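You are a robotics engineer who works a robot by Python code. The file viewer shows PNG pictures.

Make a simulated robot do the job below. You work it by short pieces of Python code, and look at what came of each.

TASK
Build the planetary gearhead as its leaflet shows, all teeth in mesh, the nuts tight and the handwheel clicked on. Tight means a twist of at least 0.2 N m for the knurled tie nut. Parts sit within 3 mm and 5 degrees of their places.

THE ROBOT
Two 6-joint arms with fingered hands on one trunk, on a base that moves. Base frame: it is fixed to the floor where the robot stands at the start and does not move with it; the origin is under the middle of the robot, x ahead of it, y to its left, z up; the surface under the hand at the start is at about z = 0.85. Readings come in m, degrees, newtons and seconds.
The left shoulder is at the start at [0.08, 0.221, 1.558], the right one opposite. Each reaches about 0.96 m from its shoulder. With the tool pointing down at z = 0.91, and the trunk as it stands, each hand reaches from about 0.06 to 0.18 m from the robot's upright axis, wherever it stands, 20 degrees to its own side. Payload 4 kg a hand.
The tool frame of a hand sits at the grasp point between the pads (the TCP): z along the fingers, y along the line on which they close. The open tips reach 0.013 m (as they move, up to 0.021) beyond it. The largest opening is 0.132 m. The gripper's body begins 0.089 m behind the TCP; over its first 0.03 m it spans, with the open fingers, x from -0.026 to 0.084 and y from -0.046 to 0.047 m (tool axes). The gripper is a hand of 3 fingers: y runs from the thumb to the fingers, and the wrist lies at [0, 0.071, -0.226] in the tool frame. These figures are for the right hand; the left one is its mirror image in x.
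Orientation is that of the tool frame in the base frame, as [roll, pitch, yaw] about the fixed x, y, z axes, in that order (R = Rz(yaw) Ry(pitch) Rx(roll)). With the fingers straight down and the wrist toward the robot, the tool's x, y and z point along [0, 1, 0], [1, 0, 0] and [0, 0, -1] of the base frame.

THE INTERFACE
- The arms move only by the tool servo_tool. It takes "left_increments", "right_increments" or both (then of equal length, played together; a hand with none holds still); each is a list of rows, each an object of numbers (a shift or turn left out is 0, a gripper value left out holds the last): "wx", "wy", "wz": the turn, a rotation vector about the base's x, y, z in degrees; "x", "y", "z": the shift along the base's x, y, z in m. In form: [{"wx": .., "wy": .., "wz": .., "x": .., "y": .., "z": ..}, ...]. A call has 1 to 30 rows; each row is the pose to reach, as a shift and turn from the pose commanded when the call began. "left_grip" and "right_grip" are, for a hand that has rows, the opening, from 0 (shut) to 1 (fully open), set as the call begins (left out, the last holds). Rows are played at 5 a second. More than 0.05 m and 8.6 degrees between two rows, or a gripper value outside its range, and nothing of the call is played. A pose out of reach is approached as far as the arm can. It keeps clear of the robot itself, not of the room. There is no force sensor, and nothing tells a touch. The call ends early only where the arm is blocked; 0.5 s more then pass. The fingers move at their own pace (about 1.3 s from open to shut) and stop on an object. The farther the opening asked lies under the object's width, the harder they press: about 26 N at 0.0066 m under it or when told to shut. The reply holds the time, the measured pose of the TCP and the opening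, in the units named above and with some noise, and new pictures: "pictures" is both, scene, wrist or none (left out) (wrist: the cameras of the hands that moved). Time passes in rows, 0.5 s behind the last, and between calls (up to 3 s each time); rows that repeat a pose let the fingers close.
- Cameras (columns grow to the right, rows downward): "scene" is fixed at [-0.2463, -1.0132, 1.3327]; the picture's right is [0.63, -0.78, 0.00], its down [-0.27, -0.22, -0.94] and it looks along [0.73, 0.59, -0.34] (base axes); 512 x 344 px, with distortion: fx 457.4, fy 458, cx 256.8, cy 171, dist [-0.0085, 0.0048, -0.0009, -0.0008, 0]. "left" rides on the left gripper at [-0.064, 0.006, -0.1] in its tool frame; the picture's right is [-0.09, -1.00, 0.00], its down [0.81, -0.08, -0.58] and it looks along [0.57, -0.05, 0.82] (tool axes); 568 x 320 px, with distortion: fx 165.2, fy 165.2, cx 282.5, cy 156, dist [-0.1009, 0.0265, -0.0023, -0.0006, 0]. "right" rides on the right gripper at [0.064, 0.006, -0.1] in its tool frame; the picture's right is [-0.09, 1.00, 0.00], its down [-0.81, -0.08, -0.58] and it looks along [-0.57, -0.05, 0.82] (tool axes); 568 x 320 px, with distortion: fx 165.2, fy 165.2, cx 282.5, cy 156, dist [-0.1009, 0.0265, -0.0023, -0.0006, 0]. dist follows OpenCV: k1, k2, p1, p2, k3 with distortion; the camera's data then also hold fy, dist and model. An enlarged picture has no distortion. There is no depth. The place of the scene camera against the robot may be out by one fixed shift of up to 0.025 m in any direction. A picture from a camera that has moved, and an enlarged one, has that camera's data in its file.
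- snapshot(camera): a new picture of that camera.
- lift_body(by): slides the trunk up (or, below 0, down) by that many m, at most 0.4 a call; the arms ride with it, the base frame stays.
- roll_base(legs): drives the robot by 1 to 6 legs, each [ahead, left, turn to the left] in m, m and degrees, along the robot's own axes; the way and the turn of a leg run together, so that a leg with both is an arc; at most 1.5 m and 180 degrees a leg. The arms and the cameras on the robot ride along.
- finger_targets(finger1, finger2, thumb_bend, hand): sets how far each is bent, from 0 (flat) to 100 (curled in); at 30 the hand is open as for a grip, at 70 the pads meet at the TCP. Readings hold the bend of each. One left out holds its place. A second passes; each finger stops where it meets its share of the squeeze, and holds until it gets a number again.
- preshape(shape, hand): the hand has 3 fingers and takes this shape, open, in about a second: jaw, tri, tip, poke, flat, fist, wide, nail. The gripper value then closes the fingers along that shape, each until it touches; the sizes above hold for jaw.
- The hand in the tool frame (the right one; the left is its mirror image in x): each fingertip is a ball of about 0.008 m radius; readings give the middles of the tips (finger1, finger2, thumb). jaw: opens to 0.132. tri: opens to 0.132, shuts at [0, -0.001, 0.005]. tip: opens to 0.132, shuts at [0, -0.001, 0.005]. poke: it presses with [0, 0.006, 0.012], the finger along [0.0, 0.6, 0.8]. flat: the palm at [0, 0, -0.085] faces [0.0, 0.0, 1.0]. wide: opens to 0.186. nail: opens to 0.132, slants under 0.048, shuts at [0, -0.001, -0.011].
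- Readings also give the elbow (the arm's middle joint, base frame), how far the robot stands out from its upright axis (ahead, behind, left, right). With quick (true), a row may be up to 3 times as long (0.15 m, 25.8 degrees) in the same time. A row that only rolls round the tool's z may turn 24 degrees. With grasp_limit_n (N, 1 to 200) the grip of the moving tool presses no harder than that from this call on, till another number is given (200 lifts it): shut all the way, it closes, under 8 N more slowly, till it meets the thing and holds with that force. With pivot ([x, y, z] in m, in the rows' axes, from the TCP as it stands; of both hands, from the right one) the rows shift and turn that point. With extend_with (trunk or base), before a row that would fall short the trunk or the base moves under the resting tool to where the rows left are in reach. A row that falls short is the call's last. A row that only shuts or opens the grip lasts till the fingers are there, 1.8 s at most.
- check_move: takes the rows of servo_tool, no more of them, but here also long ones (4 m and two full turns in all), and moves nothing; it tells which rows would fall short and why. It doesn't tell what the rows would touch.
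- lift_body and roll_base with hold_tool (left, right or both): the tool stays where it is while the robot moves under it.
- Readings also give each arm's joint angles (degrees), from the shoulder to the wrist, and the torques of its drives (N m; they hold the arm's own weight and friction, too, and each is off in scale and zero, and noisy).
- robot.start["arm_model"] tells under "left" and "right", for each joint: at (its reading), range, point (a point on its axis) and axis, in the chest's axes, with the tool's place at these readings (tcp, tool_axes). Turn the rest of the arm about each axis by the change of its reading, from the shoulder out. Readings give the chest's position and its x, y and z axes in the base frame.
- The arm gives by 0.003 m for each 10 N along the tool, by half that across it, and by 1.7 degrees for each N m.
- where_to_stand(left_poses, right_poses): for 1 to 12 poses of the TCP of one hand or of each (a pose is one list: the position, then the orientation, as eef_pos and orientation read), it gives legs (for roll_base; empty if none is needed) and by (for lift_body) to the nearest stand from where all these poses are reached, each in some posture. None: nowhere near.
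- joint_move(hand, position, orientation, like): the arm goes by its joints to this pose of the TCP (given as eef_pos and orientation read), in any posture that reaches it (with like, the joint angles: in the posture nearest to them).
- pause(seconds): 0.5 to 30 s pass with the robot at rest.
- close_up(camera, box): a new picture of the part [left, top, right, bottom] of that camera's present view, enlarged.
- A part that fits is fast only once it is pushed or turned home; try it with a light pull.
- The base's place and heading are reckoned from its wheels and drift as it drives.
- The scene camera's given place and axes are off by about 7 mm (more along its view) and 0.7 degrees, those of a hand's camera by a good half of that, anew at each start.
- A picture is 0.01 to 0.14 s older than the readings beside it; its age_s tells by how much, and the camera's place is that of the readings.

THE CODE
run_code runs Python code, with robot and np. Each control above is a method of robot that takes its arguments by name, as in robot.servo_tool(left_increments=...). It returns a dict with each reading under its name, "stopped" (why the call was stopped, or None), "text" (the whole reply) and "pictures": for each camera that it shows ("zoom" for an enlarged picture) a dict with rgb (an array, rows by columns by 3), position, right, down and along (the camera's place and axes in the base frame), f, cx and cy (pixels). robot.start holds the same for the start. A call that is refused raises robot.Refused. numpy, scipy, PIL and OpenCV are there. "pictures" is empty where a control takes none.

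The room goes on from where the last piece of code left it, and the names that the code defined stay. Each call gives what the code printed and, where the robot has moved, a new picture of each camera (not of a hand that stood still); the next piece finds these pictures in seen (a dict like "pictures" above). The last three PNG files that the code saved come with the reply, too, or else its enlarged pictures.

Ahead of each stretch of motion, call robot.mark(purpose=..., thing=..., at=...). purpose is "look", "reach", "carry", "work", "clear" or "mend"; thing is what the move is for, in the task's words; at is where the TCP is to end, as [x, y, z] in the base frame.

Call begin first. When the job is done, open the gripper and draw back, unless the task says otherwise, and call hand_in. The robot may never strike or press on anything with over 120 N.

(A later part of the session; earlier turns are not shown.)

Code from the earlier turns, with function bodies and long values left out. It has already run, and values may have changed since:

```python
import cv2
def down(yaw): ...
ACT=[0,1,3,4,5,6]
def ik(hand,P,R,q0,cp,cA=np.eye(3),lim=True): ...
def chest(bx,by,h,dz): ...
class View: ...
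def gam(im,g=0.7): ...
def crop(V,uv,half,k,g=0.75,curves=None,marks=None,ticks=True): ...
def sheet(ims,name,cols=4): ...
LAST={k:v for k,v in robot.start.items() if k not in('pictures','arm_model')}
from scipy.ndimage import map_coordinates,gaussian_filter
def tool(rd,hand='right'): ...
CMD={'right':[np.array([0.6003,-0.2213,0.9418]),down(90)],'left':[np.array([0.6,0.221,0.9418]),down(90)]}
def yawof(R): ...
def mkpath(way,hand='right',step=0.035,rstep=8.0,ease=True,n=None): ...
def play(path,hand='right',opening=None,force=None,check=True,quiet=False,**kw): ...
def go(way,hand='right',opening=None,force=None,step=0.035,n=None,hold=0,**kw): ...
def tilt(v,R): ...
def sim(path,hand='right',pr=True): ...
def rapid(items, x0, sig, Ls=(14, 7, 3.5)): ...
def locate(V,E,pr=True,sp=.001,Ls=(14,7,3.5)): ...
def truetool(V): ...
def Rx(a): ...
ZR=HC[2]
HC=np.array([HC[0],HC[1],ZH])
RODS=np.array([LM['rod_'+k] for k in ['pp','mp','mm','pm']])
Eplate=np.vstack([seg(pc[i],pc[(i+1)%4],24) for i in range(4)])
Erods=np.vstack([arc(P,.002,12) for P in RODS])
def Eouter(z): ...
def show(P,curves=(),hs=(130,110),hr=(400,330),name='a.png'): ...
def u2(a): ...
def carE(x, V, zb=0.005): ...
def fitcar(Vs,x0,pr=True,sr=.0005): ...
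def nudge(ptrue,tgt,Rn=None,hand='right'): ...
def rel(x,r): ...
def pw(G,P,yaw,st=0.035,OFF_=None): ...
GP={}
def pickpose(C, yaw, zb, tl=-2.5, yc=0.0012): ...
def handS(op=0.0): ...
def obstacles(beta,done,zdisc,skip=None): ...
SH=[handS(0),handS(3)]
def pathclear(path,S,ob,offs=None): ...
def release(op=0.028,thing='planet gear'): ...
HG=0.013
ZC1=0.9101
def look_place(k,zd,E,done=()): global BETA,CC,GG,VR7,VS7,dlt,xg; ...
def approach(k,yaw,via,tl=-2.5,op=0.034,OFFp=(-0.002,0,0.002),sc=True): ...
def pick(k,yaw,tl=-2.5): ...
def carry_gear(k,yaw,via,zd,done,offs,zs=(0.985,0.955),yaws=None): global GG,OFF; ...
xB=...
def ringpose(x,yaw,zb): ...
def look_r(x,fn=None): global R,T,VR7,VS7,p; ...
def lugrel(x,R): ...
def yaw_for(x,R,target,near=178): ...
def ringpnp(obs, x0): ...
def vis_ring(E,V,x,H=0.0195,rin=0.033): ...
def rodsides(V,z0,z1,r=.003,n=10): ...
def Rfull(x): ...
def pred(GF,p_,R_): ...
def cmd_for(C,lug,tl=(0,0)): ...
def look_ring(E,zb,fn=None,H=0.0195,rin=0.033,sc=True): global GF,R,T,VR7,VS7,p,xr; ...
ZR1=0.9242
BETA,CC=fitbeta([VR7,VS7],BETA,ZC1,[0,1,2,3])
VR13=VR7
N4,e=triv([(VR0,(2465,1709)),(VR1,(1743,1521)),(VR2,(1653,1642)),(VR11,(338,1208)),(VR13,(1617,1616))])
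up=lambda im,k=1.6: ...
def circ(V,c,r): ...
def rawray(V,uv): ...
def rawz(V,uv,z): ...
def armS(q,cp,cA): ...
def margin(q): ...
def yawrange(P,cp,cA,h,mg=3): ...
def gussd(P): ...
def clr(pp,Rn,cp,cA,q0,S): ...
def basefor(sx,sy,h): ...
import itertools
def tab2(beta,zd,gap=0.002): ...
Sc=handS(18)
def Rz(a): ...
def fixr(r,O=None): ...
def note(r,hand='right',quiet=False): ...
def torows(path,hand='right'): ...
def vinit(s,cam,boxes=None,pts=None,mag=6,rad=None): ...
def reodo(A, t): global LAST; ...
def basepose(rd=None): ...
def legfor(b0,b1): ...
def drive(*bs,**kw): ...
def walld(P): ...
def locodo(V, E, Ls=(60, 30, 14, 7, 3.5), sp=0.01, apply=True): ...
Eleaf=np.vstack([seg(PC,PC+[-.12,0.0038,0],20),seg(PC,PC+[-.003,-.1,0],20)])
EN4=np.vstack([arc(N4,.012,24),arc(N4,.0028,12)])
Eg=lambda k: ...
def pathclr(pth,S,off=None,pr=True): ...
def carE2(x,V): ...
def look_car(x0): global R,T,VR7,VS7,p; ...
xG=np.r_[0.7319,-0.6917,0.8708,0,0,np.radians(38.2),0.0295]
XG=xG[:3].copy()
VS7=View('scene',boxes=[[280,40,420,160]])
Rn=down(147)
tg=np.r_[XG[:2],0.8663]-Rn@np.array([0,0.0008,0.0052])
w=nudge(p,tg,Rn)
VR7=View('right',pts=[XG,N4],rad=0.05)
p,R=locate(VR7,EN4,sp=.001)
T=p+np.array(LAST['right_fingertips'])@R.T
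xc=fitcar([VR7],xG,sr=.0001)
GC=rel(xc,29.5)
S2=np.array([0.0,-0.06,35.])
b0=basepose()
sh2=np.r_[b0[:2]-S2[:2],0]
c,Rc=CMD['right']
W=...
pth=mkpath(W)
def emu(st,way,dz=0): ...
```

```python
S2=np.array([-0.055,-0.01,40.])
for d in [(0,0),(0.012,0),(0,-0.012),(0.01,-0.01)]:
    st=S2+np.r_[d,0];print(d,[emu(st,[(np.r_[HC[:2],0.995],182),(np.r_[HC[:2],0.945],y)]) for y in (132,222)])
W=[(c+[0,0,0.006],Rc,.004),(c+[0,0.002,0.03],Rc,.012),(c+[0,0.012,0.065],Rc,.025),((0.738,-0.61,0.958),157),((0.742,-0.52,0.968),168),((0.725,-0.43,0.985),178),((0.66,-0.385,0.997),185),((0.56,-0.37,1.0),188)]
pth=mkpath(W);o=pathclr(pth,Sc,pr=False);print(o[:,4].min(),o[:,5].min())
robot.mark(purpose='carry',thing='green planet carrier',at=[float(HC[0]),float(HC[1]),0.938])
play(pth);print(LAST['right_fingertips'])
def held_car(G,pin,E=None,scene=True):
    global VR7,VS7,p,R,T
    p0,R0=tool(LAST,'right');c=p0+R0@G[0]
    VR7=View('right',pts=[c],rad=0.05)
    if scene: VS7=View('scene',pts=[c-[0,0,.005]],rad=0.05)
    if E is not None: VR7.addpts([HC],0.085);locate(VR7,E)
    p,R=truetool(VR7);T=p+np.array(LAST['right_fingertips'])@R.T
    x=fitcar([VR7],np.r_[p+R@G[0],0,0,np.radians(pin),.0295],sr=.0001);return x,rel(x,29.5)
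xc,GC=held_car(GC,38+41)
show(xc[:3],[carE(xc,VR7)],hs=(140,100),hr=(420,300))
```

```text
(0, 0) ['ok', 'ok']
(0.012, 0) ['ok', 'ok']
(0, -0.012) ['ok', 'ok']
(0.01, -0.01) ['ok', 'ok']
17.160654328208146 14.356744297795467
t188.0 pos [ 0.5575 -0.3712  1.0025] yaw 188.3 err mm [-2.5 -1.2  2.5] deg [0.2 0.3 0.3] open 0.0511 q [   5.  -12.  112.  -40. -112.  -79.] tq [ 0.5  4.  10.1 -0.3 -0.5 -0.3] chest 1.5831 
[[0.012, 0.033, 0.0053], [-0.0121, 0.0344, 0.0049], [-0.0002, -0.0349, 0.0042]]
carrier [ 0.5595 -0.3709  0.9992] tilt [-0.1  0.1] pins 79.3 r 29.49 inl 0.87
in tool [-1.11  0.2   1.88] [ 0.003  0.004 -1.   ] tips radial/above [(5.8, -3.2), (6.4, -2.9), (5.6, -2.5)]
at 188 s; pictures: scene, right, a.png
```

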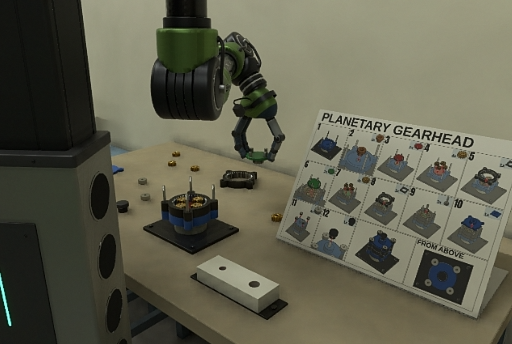

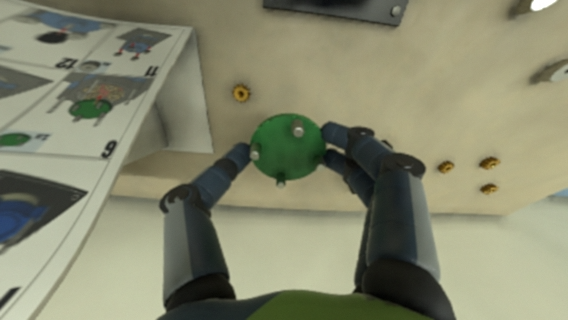

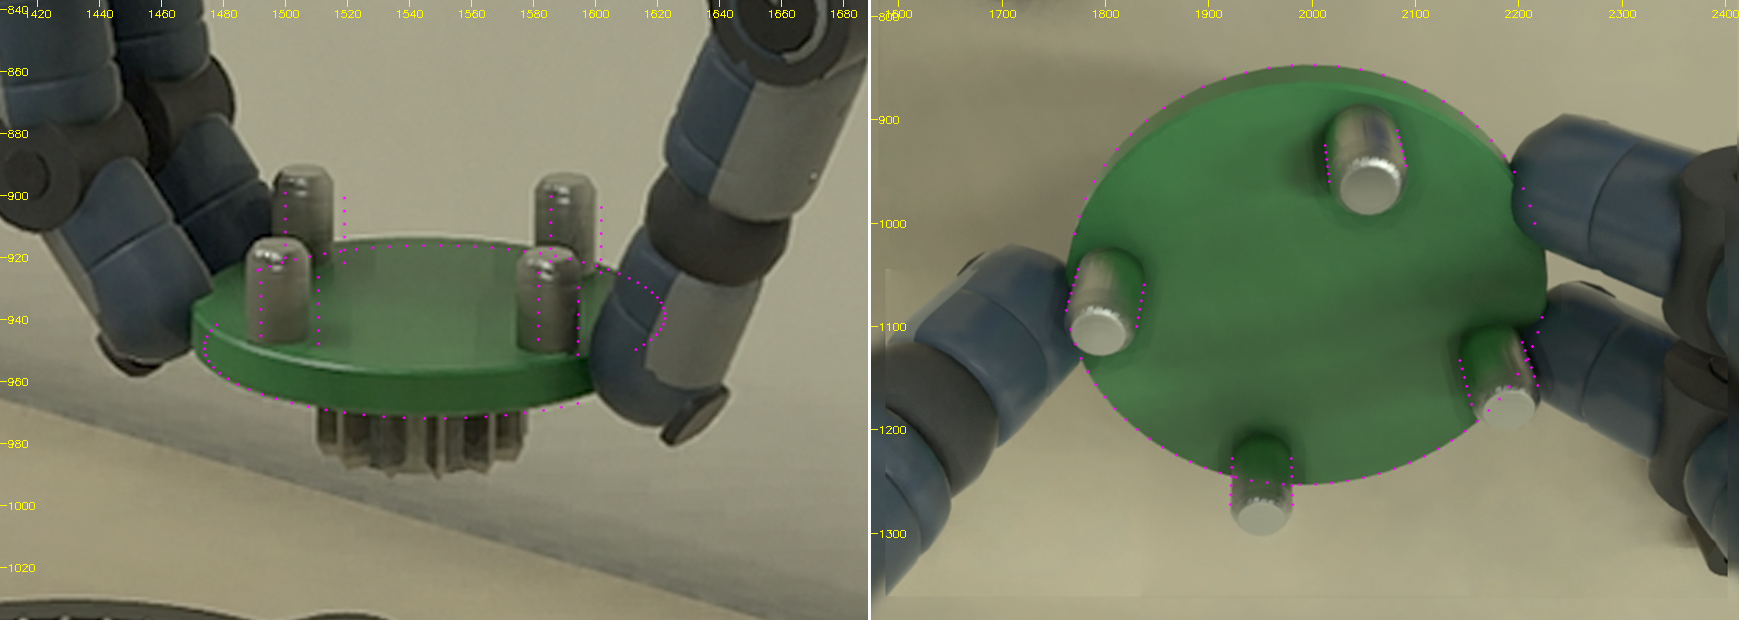

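```python
def toothphase(V,c,r0=0.0105,r1=0.013,N=12,show=None,arcs=None):
    a=np.radians(np.arange(0,360,1.));rs=np.linspace(r0,r1,6);P=np.array([[np.r_[c[:2]+r*np.array([np.cos(t),np.sin(t)]),c[2]] for t in a] for r in rs]).reshape(-1,3)
    uv=V.proj(P).reshape(6,360,2).astype(np.float32);I=cv2.remap(V.img,uv[...,0],uv[...,1],cv2.INTER_LINEAR).astype(float).sum(2).mean(0)
    I=I-gaussian_filter(I,15,mode='wrap');z=(I*np.exp(1j*N*a)).sum();return np.degrees(np.angle(z))/N
ims=[]
for k in range(4):
    c=np.r_[CC+.024*u2(BETA+90*k),ZC1+HG-0.001];th=toothphase(VR13,c);O=gam(VR13.ortho(c,0.018,400),.7).copy()
    for j in range(12): u=200+np.array([1,-1])*u2(th+30*j)*0.0145/0.018*200;cv2.circle(O,(int(u[0]),int(u[1])),3,(255,0,255),-1)
    ims.append(O);phi=BETA+90*k;print(k,round(th,1),'sun tooth at',round((2*phi-th+15)%30,1))
sheet(ims,'a.png')
```

```text
0 12.7 sun tooth at 28.2
1 13.9 sun tooth at 27.0
2 9.4 sun tooth at 1.5
3 14.4 sun tooth at 26.4
at 188 s; pictures: a.png
```

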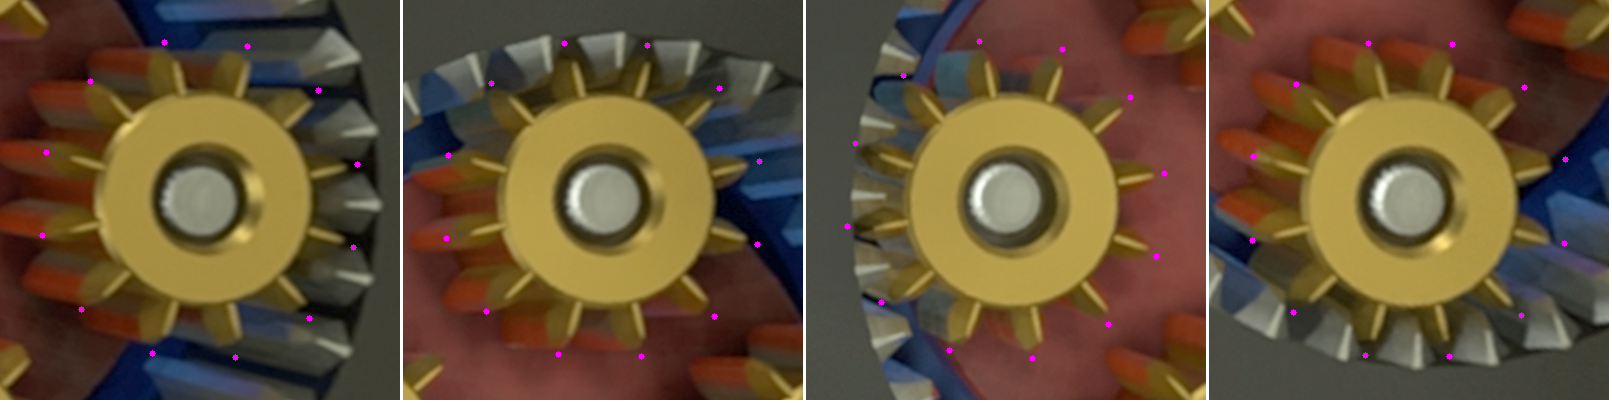

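```python
r=drive(S2,hold_tool='right');print(r['text'][:300])
VR7=View('right',pts=[HC,GP['g6'],xB[:3],[0.64,-0.53,0.86]],rad=0.09)
EL=np.vstack([Eplate,Eleaf,Eg('g6'),Eg('g5'),Eg('g3'),Eg('g4')]);VR7.addpts([GP[k] for k in('g5','g3','g4')],0.02)
x=locodo(VR7,EL,apply=False);p,R=truetool(VR7);print(p,yawof(R),CMD['right'][0])
xc=fitcar([VR7],np.r_[p+R@GC[0],0,0,np.radians(79.3),.0295],sr=.0001);T=p+np.array(LAST['right_fingertips'])@R.T;GC=rel(xc,29.5)
sheet([crop(VR7,(2200,760),(1100,650),.7,curves=[EL[:,:3],carE(xc,VR7)[:,:3]])],'a.png')
```

```text
t195.6 pos [ 0.5581 -0.3714  1.0012] yaw 188.6 err mm [-1.9 -1.4  1.2] deg [-0.2  0.2  0.6] open 0.0507 q [  64.    8.   91.  -34.  -77. -121.] tq [ 0.6  9.4 11.3 -0.5 -0.1 -0.1] chest 1.5822 
legs [[0.078 0.337 4.992]] base [-0.0532 -0.0115 40.1787] [-0.0541, -0.0082, 40.8] [0.58, 0.29, 0.29, 0.738] None
time: 195.6
left_eef_pos: [0.1989, 0.499, 1.1897]
left_orientation: [121.2, 0.0, 131.0]
left_opening: 0.1319
left_shape: jaw
left_bend: [30.0, 30.0, 30.0]
left_fingertips: [[-0.0118, 0.0745, 0.0055], [0.0116, 0.074, 0.0053], [-0.0001, -0.0751, 0.0042]]
left_joint angles: [0.0, -8.0, 0.0, 132.2, 0.0,
odo inl 0.63 [0.08 0.15 0.03] [ 0.5 -3.  -0.6] sd 0.01 [0.29 0.19 0.17]
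[ 0.5585 -0.3744  1.0005] 188.50520296685968 [ 0.56 -0.37  1.  ]
carrier [ 0.56   -0.3739  0.9983] tilt [0.2 0.1] pins 80.0 r 29.50 inl 0.27
in tool [-1.56  0.28  2.18] [ 0.004 -0.007 -1.   ] tips radial/above [(5.9, -3.3), (6.2, -3.0), (5.7, -1.8)]
at 196 s; pictures: scene, left, a.png
```

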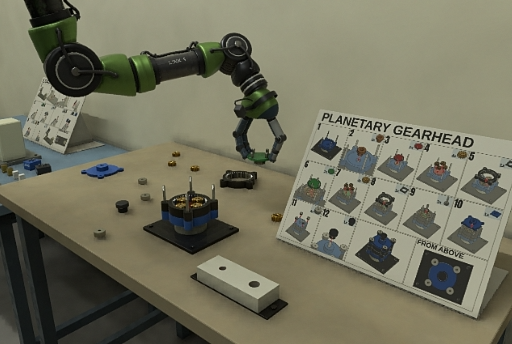

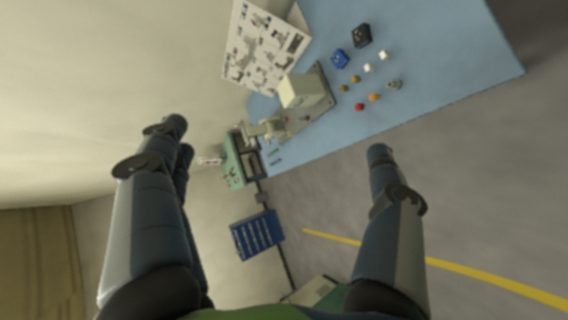

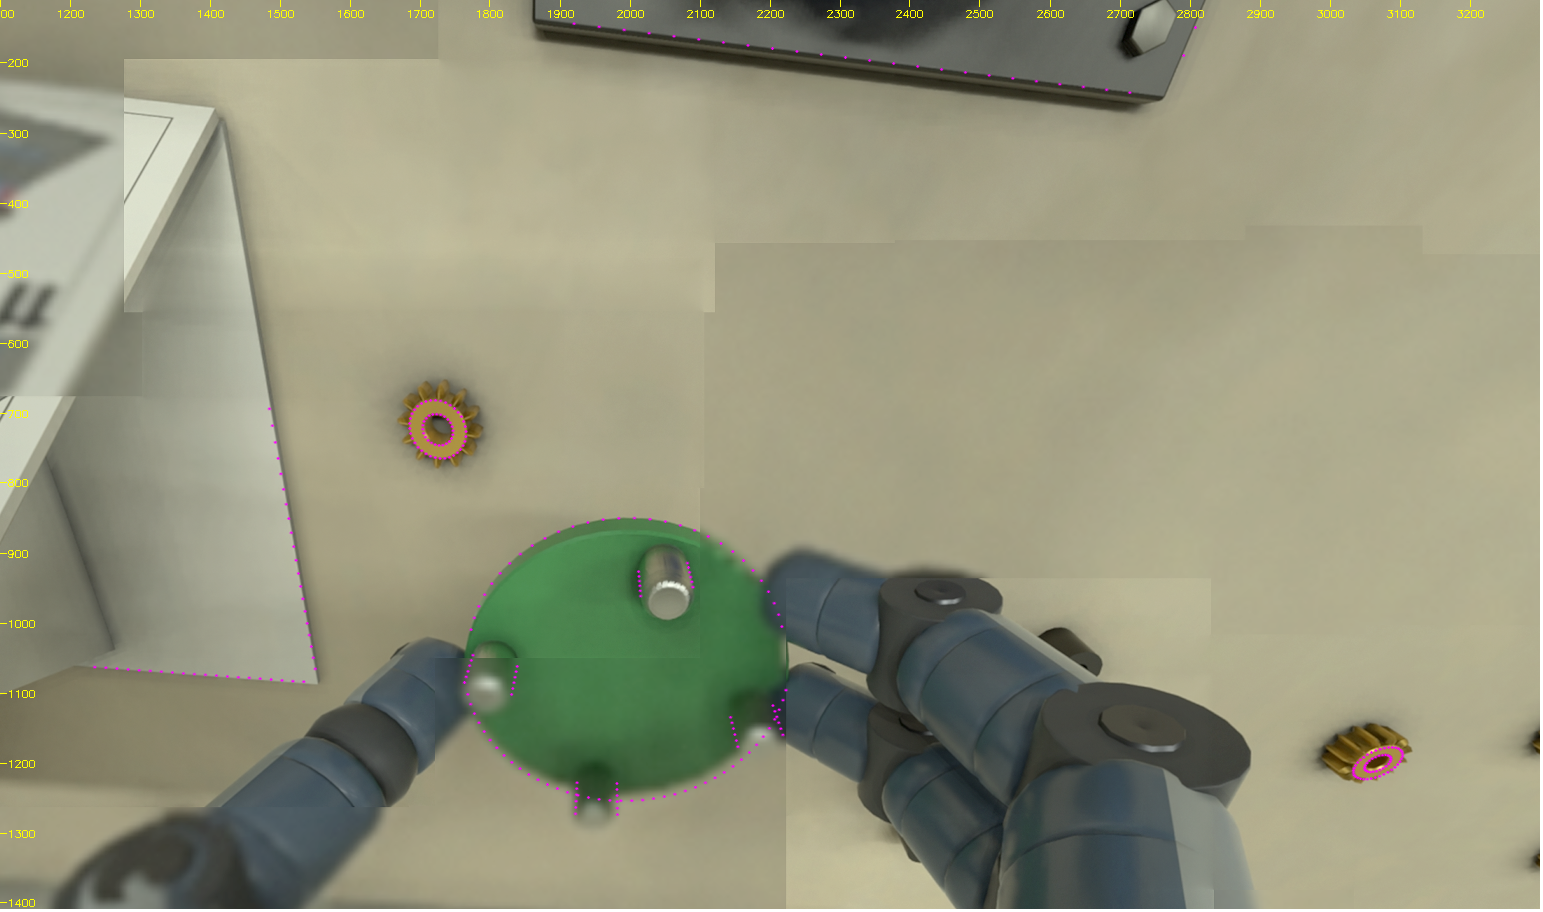

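```python
VR7.d=np.zeros(6);x=locodo(VR7,EL);VR7.addpts([xc[:3]],0.05);p,R=truetool(VR7);T=p+np.array(LAST['right_fingertips'])@R.T
x1=fitcar([VR7],xc,sr=.0001);x1,fr,sd=rapid([(VR7,lambda x:(carE(x,VR7),None))],xc,[.003]*3+[.1]*2+[.1,.0001],Ls=(28,14,7,3.5));print(x1[:3],np.degrees(x1[3:6]),fr);GC=rel(x1,29.5);xc=x1
VS7=View('scene',pts=[xc[:3]],rad=0.05);xs=fitcar([VS7],xc,sr=.0001)
show(xc[:3],[carE(xc,VR7)],hs=(140,100),hr=(420,300))
```

```text
odo inl 0.63 [0.08 0.15 0.03] [ 0.5 -3.  -0.6] sd 0.01 [0.29 0.19 0.17]
carrier [ 0.5601 -0.374   0.9979] tilt [-0.4  0.6] pins 79.9 r 29.49 inl 0.85
[ 0.5601 -0.374   0.9979] [-0.438   0.5575 79.8901] 0.847457627118644
in tool [-1.65  0.2   2.61] [-0.006  0.003 -1.   ] tips radial/above [(6.0, -2.7), (6.3, -2.1), (5.6, -1.7)]
carrier [ 0.5593 -0.3737  0.9987] tilt [0.3 0.3] pins 79.9 r 29.50 inl 0.80
at 196 s; pictures: a.png
```

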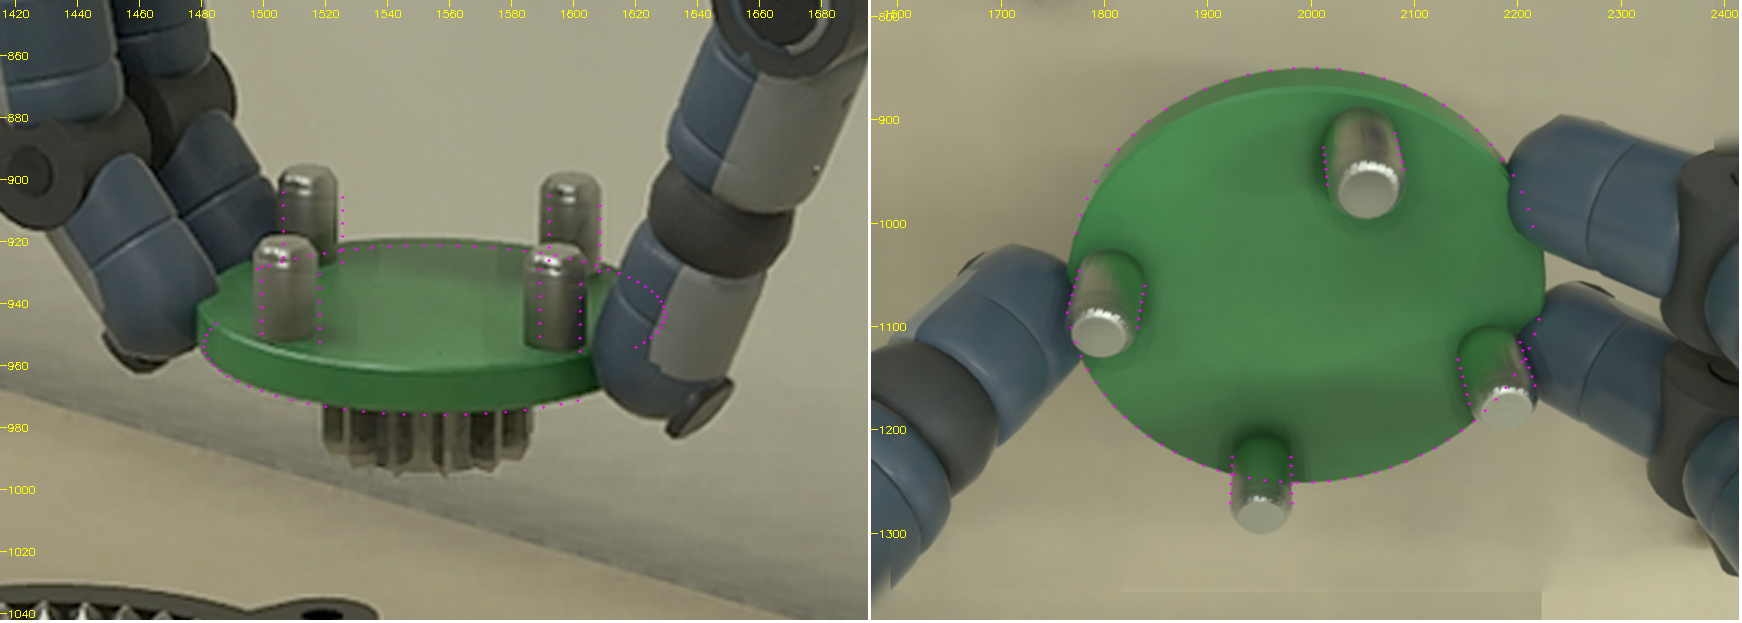

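```python
OFF=np.array([-0.002,-0.0005,0.0012]);G0=(GC[0]+[0,0,0.0003],np.array([0,0,-1.]))
W=[pw(G0,[0.42,-0.325,0.996],190),pw(G0,[HC[0]+.001,HC[1],0.988],191,.02),pw(G0,[HC[0],HC[1],0.965],192,.013),pw(G0,[HC[0],HC[1],0.9485],192,.006)]
pth=mkpath(W);sim(pth);print(pathclear(pth,Sc,[(P[:2],.003,ZR) for P in RODS]).round(0))
play(pth)
Er1=np.vstack([Eplate,Erods,Eouter(ZR1)])
xc,GC=held_car(G0,83.5,Er1);xs=fitcar([VS7],xc,sr=.0001)
print('off',((xc[:2]-HC[:2])*1e3).round(2),((xs[:2]-HC[:2])*1e3).round(2),(CC-HC[:2])*1e3)
show(xc[:3]-[0,0,.008],[carE(xc,VR7),Er1],hs=(170,120),hr=(560,400))
```

```text
n 12 min [  64.  -21.   95.  -34.  -78. -125.    0.] max [  68.1    4.3  116.8  -32.   -65.7 -121.1    0. ]
[95. 67. 40. 28. 23. 22. 18.  9.  5.  3.  3.  3.]
t198.3 pos [ 0.381  -0.3148  0.9535] yaw 192.6 err mm [-2.5  0.   3.3] deg [-0.4 -0.2  0.6] open 0.0507 q [  69.  -21.  111.  -32.  -64. -124.] tq [ 0.3  3.6 11.3 -0.6 -0.  -0.1] chest 1.5821 
locate inl 0.58 d [ 0.06  0.08 -0.11] [-0.41 -0.58  0.7 ] true [ 0.3794 -0.3149  0.953 ] yaw 192.50 true-cmd [-4.08 -0.05  2.78]
carrier [ 0.381  -0.3144  0.9504] tilt [-0.8  0.7] pins 83.9 r 29.55 inl 0.81
in tool [-1.64  0.17  2.58] [-0.012  0.003 -1.   ] tips radial/above [(6.0, -2.8), (6.3, -2.1), (4.3, -1.3)]
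carrier [ 0.3806 -0.3148  0.9508] tilt [-0.2  0.4] pins 83.8 r 29.57 inl 0.76
off [-2.08  0.41] [-2.41  0.02] [-0.0411 -0.2244]
at 198 s; pictures: scene, right, a.png
```

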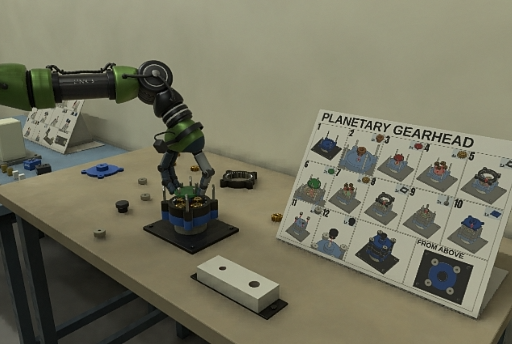

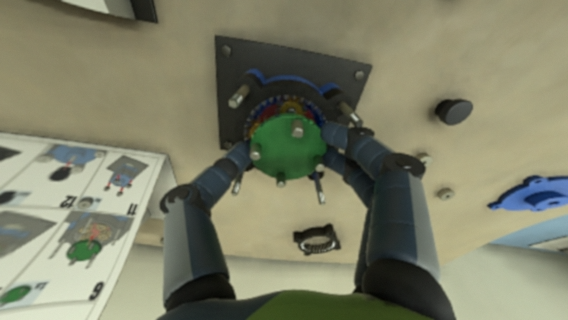

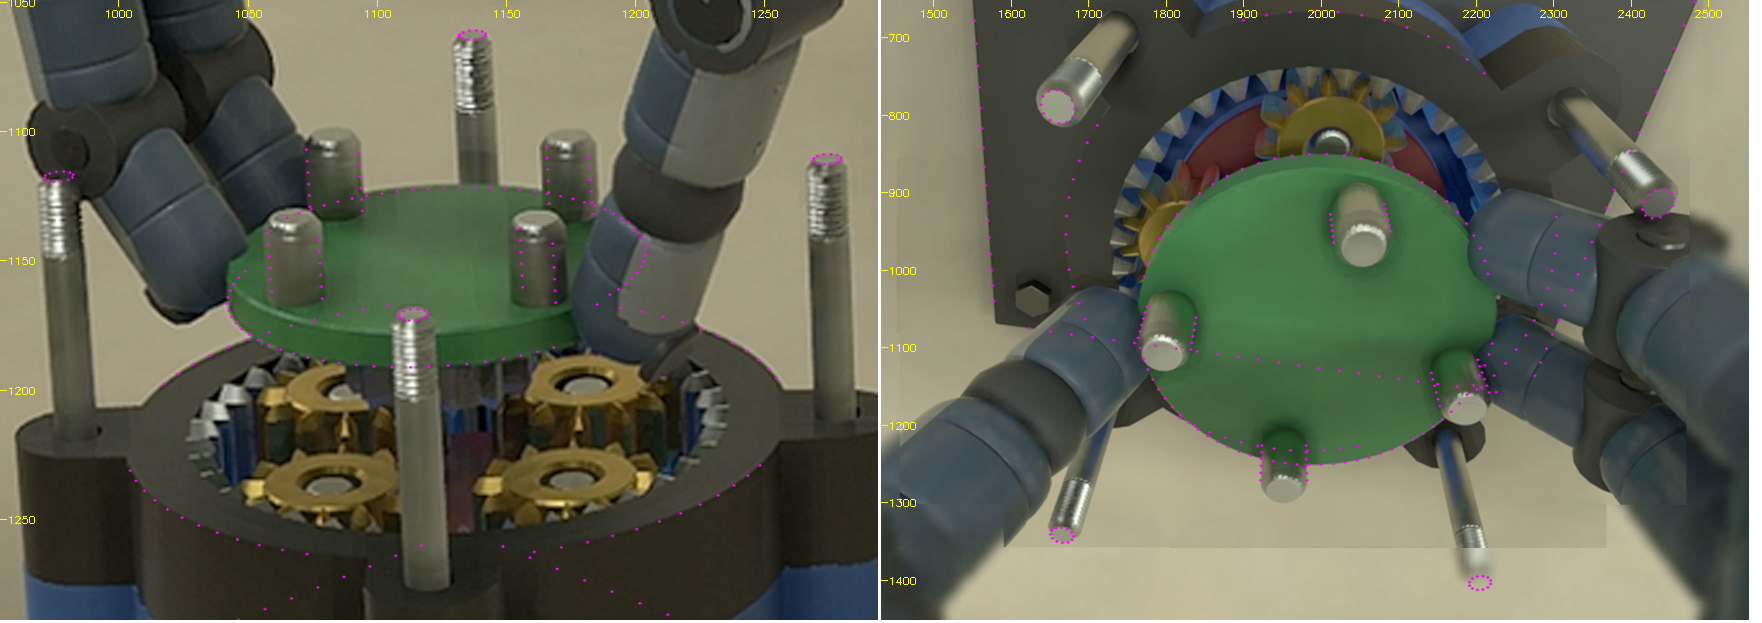

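```python
xm=(xc+xs)/2;c,Rc=CMD['right'];d=np.r_[CC-xm[:2],0];Rn=tilt([0.4,-0.4,0],Rc)
play([(c+d+[0,0,z-xm[2]],Rn) for z in (0.9485,0.946,0.944,0.9425,0.941,0.9395,0.938,0.9365)])
xc,GC=held_car(GC,83.8,Er1);xs=fitcar([VS7],xc,sr=.0001)
print('off',((xc[:2]-HC[:2])*1e3).round(2),((xs[:2]-HC[:2])*1e3).round(2),(CC-HC[:2])*1e3)
show(xc[:3]-[0,0,.004],[carE(xc,VR7)],hs=(170,120),hr=(560,400))
```

```text
t200.2 pos [ 0.3834 -0.3162  0.9395] yaw 192.6 err mm [-2.3 -0.9  3.4] deg [-0.5 -0.   0.6] open 0.0507 q [  69.  -20.  108.  -33.  -62. -123.] tq [ 1.   3.2 10.5 -0.5  0.1 -0.1] chest 1.5821 
locate inl 0.52 d [-0.02 -0.06  0.09] [-1.79 -0.73 -0.32] true [ 0.3819 -0.3156  0.9387] yaw 192.66 true-cmd [-3.77 -0.34  2.57]
carrier [ 0.3835 -0.3151  0.9361] tilt [-0.5 -0.1] pins 84.1 r 29.55 inl 0.85
in tool [-1.66  0.15  2.55] [-0.009  0.003 -1.   ] tips radial/above [(6.1, -2.8), (6.3, -2.2), (4.3, -1.4)]
carrier [ 0.3833 -0.3155  0.9363] tilt [0.2 0.1] pins 83.8 r 29.56 inl 0.77
off [ 0.48 -0.32] [ 0.27 -0.73] [-0.0411 -0.2244]
at 200 s; pictures: scene, right, a.png
```

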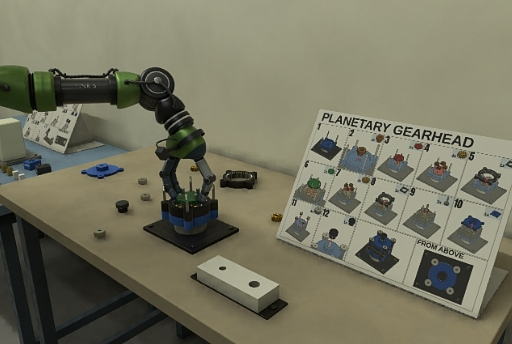

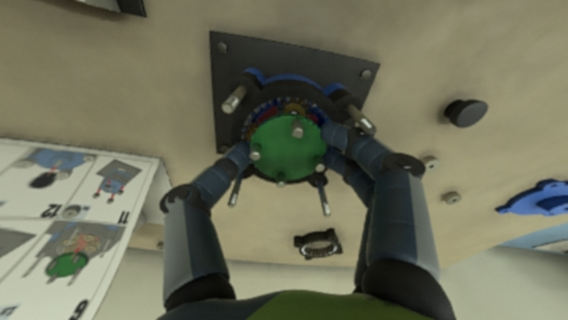

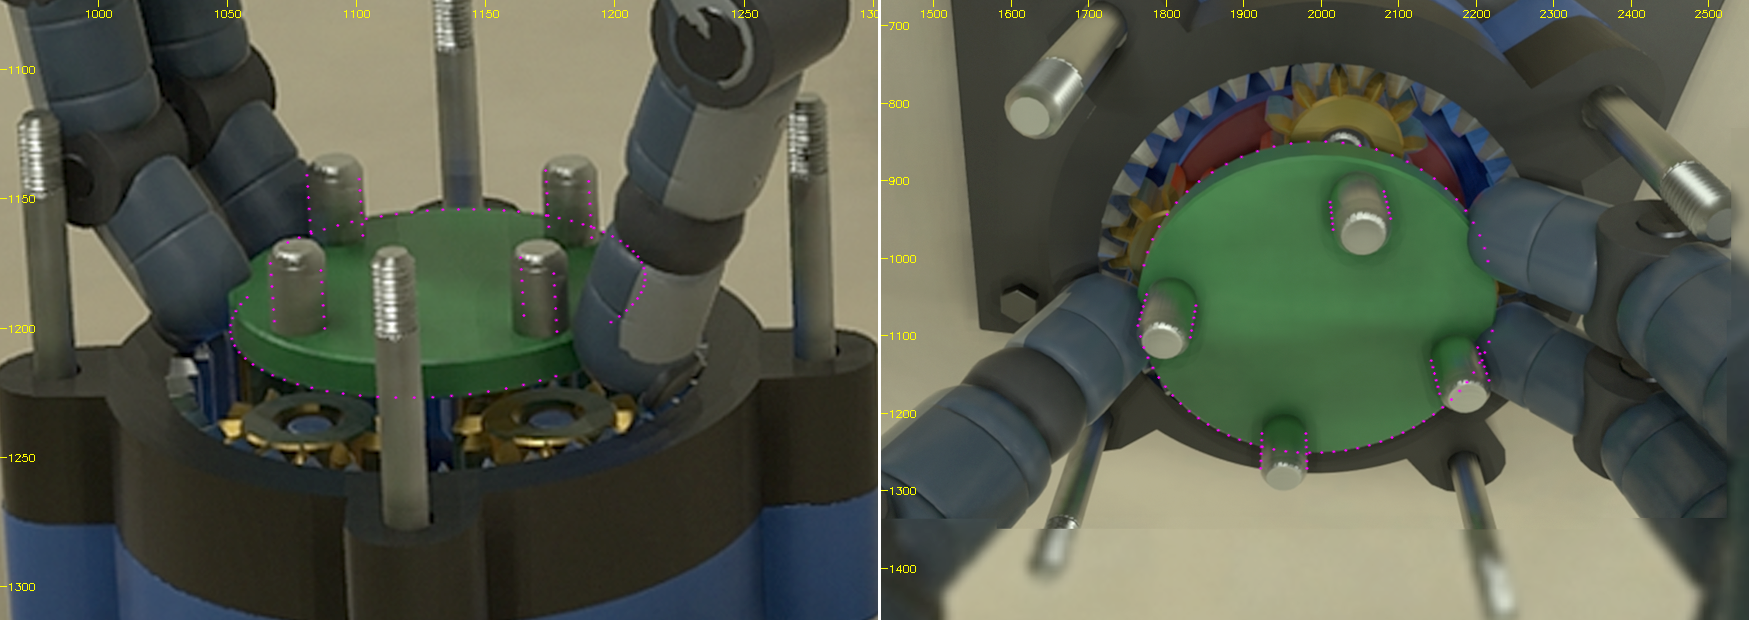

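```python
release(0.064,'green planet carrier')
VS7=View('scene',pts=[HC+[0,0,.03]],rad=0.05);VR7=View('right',pts=[HC+[0,0,.02]],rad=0.085);p,R=locate(VR7,Er1)
xc=fitcar([VR7,VS7],np.r_[CC,0.930,0,0,np.radians(84),.0295],sr=.0001);print((xc[:2]-HC[:2])*1e3,LAST['right_opening'])
show(xc[:3],[carE(xc,VR7)],hs=(170,120),hr=(560,400))
```

```text
locate inl 0.59 d [-0.01 -0.08 -0.04] [-1.13 -0.04  0.02] true [ 0.3816 -0.3153  0.9378] yaw 192.48 true-cmd [-4.05 -0.01  1.67]
carrier [ 0.3831 -0.3156  0.9298] tilt [ 0.4 -0.8] pins 84.1 r 29.55 inl 0.81
[ 0.07   -0.8159] 0.0626
at 201 s; pictures: scene, right, a.png
```

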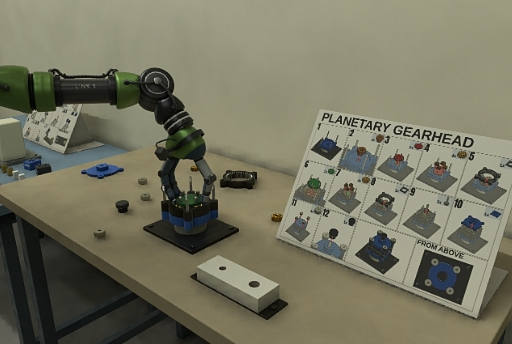

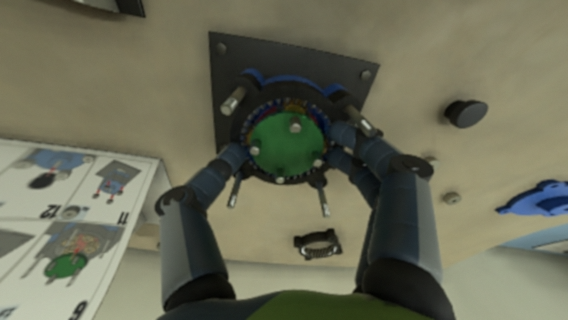

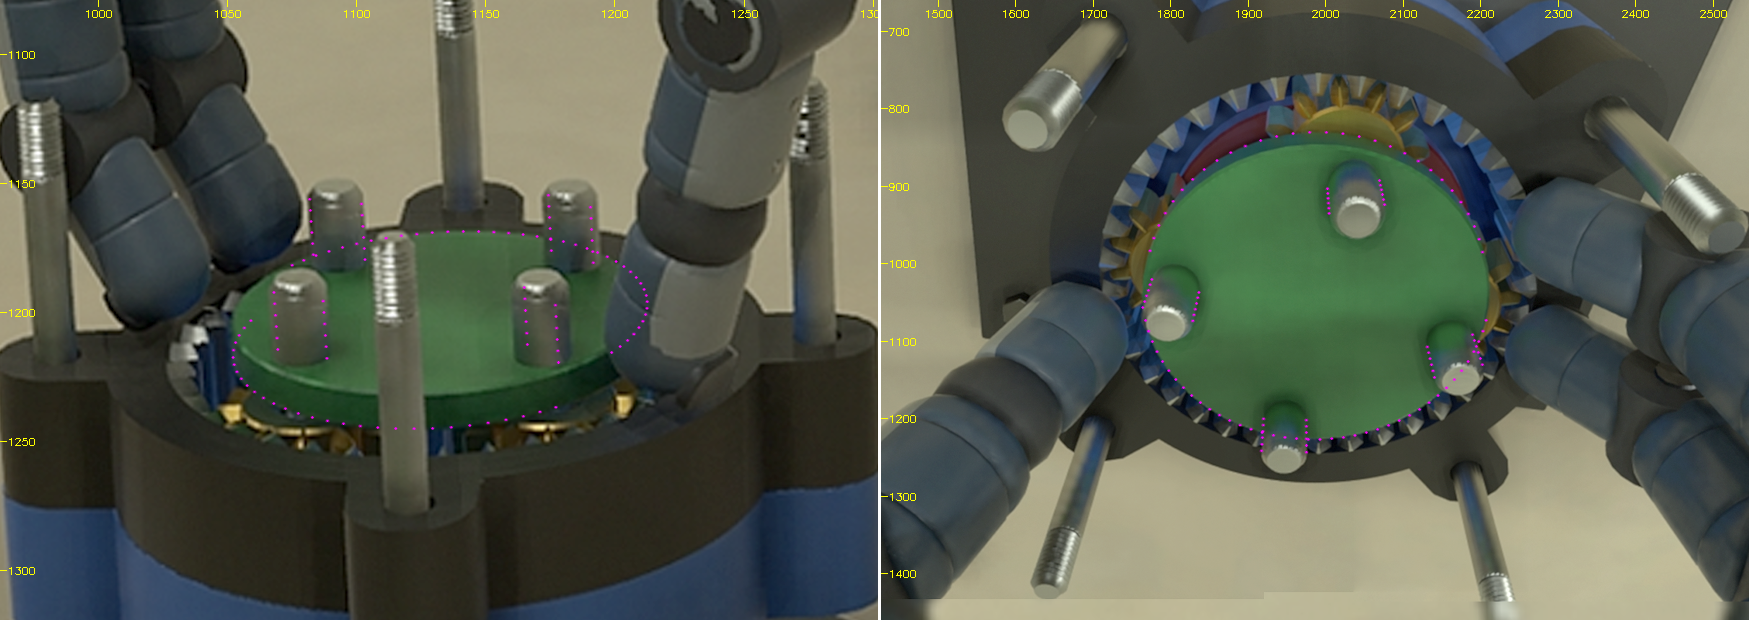

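```python
ZC2=0.9298;BETA=-5.9;CC=xc[:2].copy()
yws=np.arange(120,232,2);tb=tab2(BETA,ZC2);m=(yws>=124)&(yws<=222);rs=[]
for od in itertools.permutations(range(4)):
    cs=[tb[k,tuple(sorted(od[:i]))][m] for i,k in enumerate(od)];rs.append((sorted(round(c.max(),1) for c in cs),od,[(int(yws[m][c.argmax()]),round(float(c.max()),1)) for c in cs]))
for r_ in sorted(rs,reverse=True)[:8]: print(r_[1:])
cp,cA=LAST['chest position'],LAST['chest axes']
for z in (0.944,0.985):
    print(z,[(y,ik('right',np.r_[HC[:2]+[-.024,0],z],down(y)@Rx(-2.5),LAST['right_joint angles'],cp,cA,lim=False)[0][[1,5,6]].round(0).tolist()) for y in (126,132,140,216,222)])
for y in (100,110,120,130,150,170,190,205,215):
    pp,Rn=pickpose(GP['g6'],y,0.8595);q,e,cl,cw=clr(pp,Rn,cp,cA,[70,20,0,60,-35,-60,-100],SH[1]);print(y,round(cl*1e3),q[ACT].round(0),round(e,2))
```

```text
((3, 2, 0, 1), [(220, 3.7), (130, 3.7), (222, 2.6), (174, 1.7)])
((3, 0, 2, 1), [(220, 3.7), (222, 2.6), (130, 3.7), (174, 1.7)])
((0, 3, 2, 1), [(222, 2.6), (220, 3.7), (130, 3.7), (174, 1.7)])
((2, 3, 0, 1), [(130, 3.7), (132, 2.6), (222, 2.6), (174, 1.7)])
((3, 2, 1, 0), [(220, 3.7), (130, 3.7), (192, 3.8), (158, -3.7)])
((2, 1, 3, 0), [(130, 3.7), (186, 6.4), (132, 2.6), (158, -3.7)])
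((2, 3, 1, 0), [(130, 3.7), (132, 2.6), (192, 3.8), (158, -3.7)])
((1, 2, 3, 0), [(180, 8.9), (200, -0.3), (132, 2.6), (158, -3.7)])
0.944 [(126, [-12.0, -105.0, -71.0]), (132, [-13.0, -101.0, -75.0]), (140, [-15.0, -97.0, -81.0]), (216, [-24.0, -52.0, -159.0]), (222, [-25.0, -50.0, -169.0])]
0.985 [(126, [-13.0, -110.0, -75.0]), (132, [-14.0, -107.0, -79.0]), (140, [-15.0, -102.0, -85.0]), (216, [-25.0, -58.0, -161.0]), (222, [-25.0, -57.0, -170.0])]
100 22 [ 73.  42.  12. -25. -82. -33.] 0.95
110 16 [ 72.  42.  12. -29. -79. -40.] 0.55
120 9 [ 71.  41.  12. -33. -76. -46.] 0.1
130 5 [ 71.  34.  26. -36. -78. -57.] 0.0
150 0 [ 71.  27.  39. -40. -71. -75.] 0.0
170 -4 [ 71.  22.  48. -41. -61. -93.] 0.0
190 -4 [  72.   18.   54.  -36.  -50. -114.] 0.0
205 -2 [  74.   16.   57.  -28.  -43. -133.] 0.0
215 0 [  75.   15.   58.  -20.  -39. -148.] 0.0
at 201 s; pictures: none, as the robot has not moved
```

```python
for k,dn in ((3,()),(0,(3,)),(2,(0,3)),(1,(0,2,3))): print(k,[(int(y),round(float(c),1)) for y,c in zip(yws,tb[k,dn]) if c>0.3])
for k,ys in (('g5',(222,232,242)),('g3',(235,245,255))):
    for y in ys:
        q,e=ik('right',*pickpose(GP[k],y,0.8595),[20,30,0,40,-20,-40,-130],cp,cA,lim=False);print(k,y,q[ACT].round(0),round(e,2))
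c,Rc=CMD['right']
via=[(c+[0,0,.012],Rc,.008),(c+[0.001,0,.046],Rc,.02),((0.45,-0.26,0.99),202),((0.60,-0.09,0.96),222)]
pth=mkpath(via);print(pathclear(pth,handS(22),obstacles(BETA,(),ZC2),np.array([-.004,0,.002])).round(0))
```

```text
3 [(130, 1.4), (132, 2.6), (134, 2.0), (136, 1.2), (138, 0.5), (174, 0.5), (210, 0.4), (212, 1.1), (214, 1.9), (216, 2.8), (218, 3.6), (220, 3.7), (222, 2.9), (224, 2.0), (226, 1.2), (228, 0.5)]
0 [(220, 1.4), (222, 2.6), (224, 2.0), (226, 1.2), (228, 0.5)]
2 [(120, 0.4), (122, 1.1), (124, 1.9), (126, 2.8), (128, 3.4), (130, 3.7), (132, 2.9), (134, 2.0), (136, 1.2), (138, 0.5)]
1 [(170, 0.6), (172, 1.4), (174, 1.7), (176, 1.4), (178, 0.7)]
g5 222 [ 23.  29.  36. -42. -55. -93.] 0.0
g5 232 [  24.   26.   40.  -40.  -50. -103.] 0.0
g5 242 [  24.   24.   44.  -37.  -45. -115.] 0.0
g3 235 [ 14.  32.  30. -43. -51. -93.] 0.0
g3 245 [  14.   29.   35.  -41.  -47. -105.] 0.0
g3 255 [  15.   27.   39.  -36.  -42. -117.] 0.0
[  3.   3.   3.   7.  17.  23.  36.  52.  77. 107. 132. 146. 165. 183.]
at 201 s; pictures: none, as the robot has not moved
```

```python
robot.mark(purpose='clear',thing='green planet carrier',at=[float(c[0]),float(c[1]),0.985])
go(via[:2],quiet=True)
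approach('g5',226,via[2:],OFFp=(-0.002,-0.001,0.002))
```

```text
n 17 min [  23.  -19.   46.  -39.  -78. -125.    0.] max [  64.3   25.   115.4  -31.8  -57.9 -101.5    0. ]
t206.6 pos [ 0.6742 -0.0229  0.8832] yaw 226.8 err mm [-1.7  1.   1.7] deg [-0.1 -0.2  0.8] open 0.0339 q [  23.   23.   49.  -39.  -58. -103.] tq [ 0.9 11.9  9.7 -0.4 -0.3 -0.2] chest 1.5814 
inl 0.92 d [-1.7 -1.4 -0.4] true [ 0.6728 -0.0247  0.8839] true-cmd [-3.1 -0.7  2.3] gear in tool [-0.6 -0.4 19.8] tips over table [28.1 29.1 27.5]
at 207 s; pictures: scene, right, a.png
```

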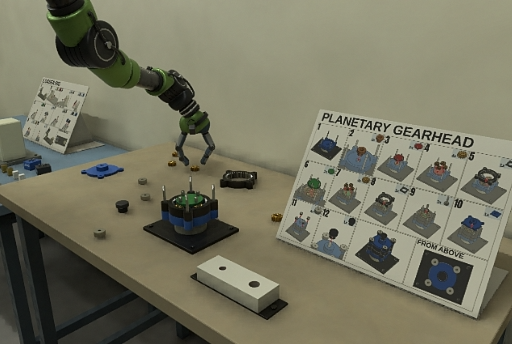

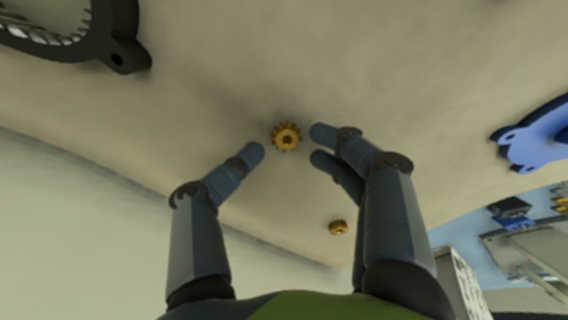

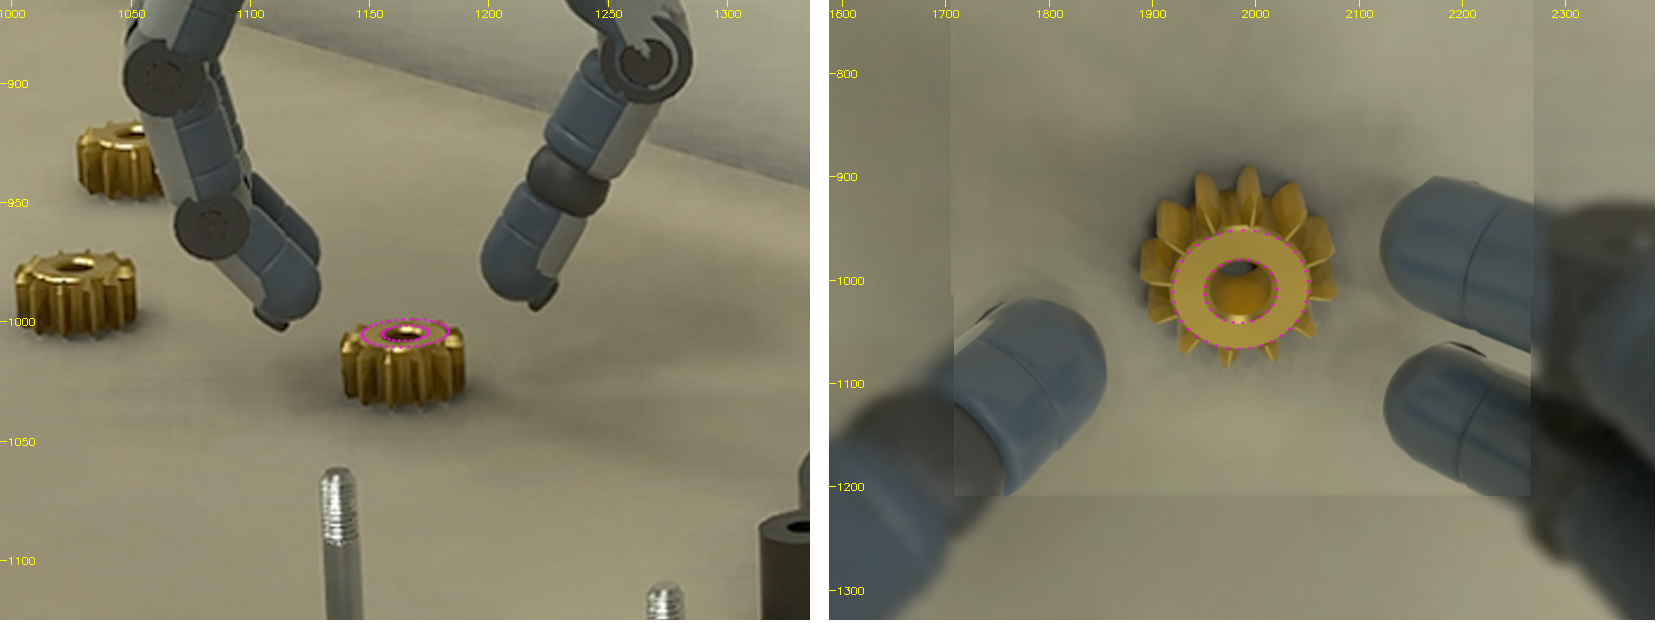

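```python
CMD['right'][1]=Rz(0.55)@CMD['right'][1]
pick('g5',226)
carry_gear(3,219,[((0.60,-0.10,0.96),224),((0.47,-0.24,0.989),221)],ZC2,(),(-0.0035,-0.0003,0.0022),zs=(0.987,0.972))
look_place(3,ZC2,Er1)
```

```text
t208.3 pos [ 0.6756 -0.0246  0.8661] yaw 226.0 err mm [-0.9 -0.7  5.4] deg [-0.3 -0.4  0. ] open 0.0331 q [ 23.  26.  41. -41. -54. -98.] tq [-0.2 11.   6.9  0.2 -0.2 -0.1] chest 1.5824 
t209.5 pos [ 0.6761 -0.0223  0.8639] yaw 226.1 err mm [-0.4  1.6  3.2] deg [-0.3 -0.4  0.1] open 0.0202 q [ 23.  26.  41. -42. -54. -98.] tq [ 0.4 10.5  7.   0.6 -0.4 -0.2] chest 1.5823 
[[0.0124, 0.0161, 0.0053], [-0.012, 0.0154, 0.0047], [0.0002, -0.0181, 0.0038]] [65.0, 65.0, 63.0]
n 22 min [  23.  -20.   39.  -41.  -73. -167.    0.] max [ 80.1  27.4 116.1  -7.9 -53.8 -97.7   0. ]
clear [14. 13. 19. 19. 20. 14. 12. 11.]
t214.3 pos [ 0.382  -0.3385  0.9612] yaw 219.3 err mm [-2.2  0.   3.1] deg [-0.1 -0.1  0.3] open 0.0187 q [  81.  -20.  112.   -8.  -55. -168.] tq [ 0.5  3.  10.9  0.   0.1 -0.1] chest 1.5818 
locate inl 0.53 d [ 0.08 -0.    0.07] [-1.11  0.4   0.05] true [ 0.3803 -0.3381  0.961 ] yaw 219.13 true-cmd [-3.88  0.47  2.87]
gear [ 0.3793 -0.339   0.9609] [-0.4  0.9] 0.88
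in tool [ 1.41 -0.09  0.05] [-0.016  0.037 -0.999] tips radial/above [(6.0, -4.8), (7.0, -3.9), (4.2, -4.4)]
beta -5.7 centre [ 0.31 -0.23] dz 0.00 inl 0.48
pin foot - gear bottom (mm) [  1.9    0.19 -18.11]
at 214 s; pictures: scene, right, a.png
```

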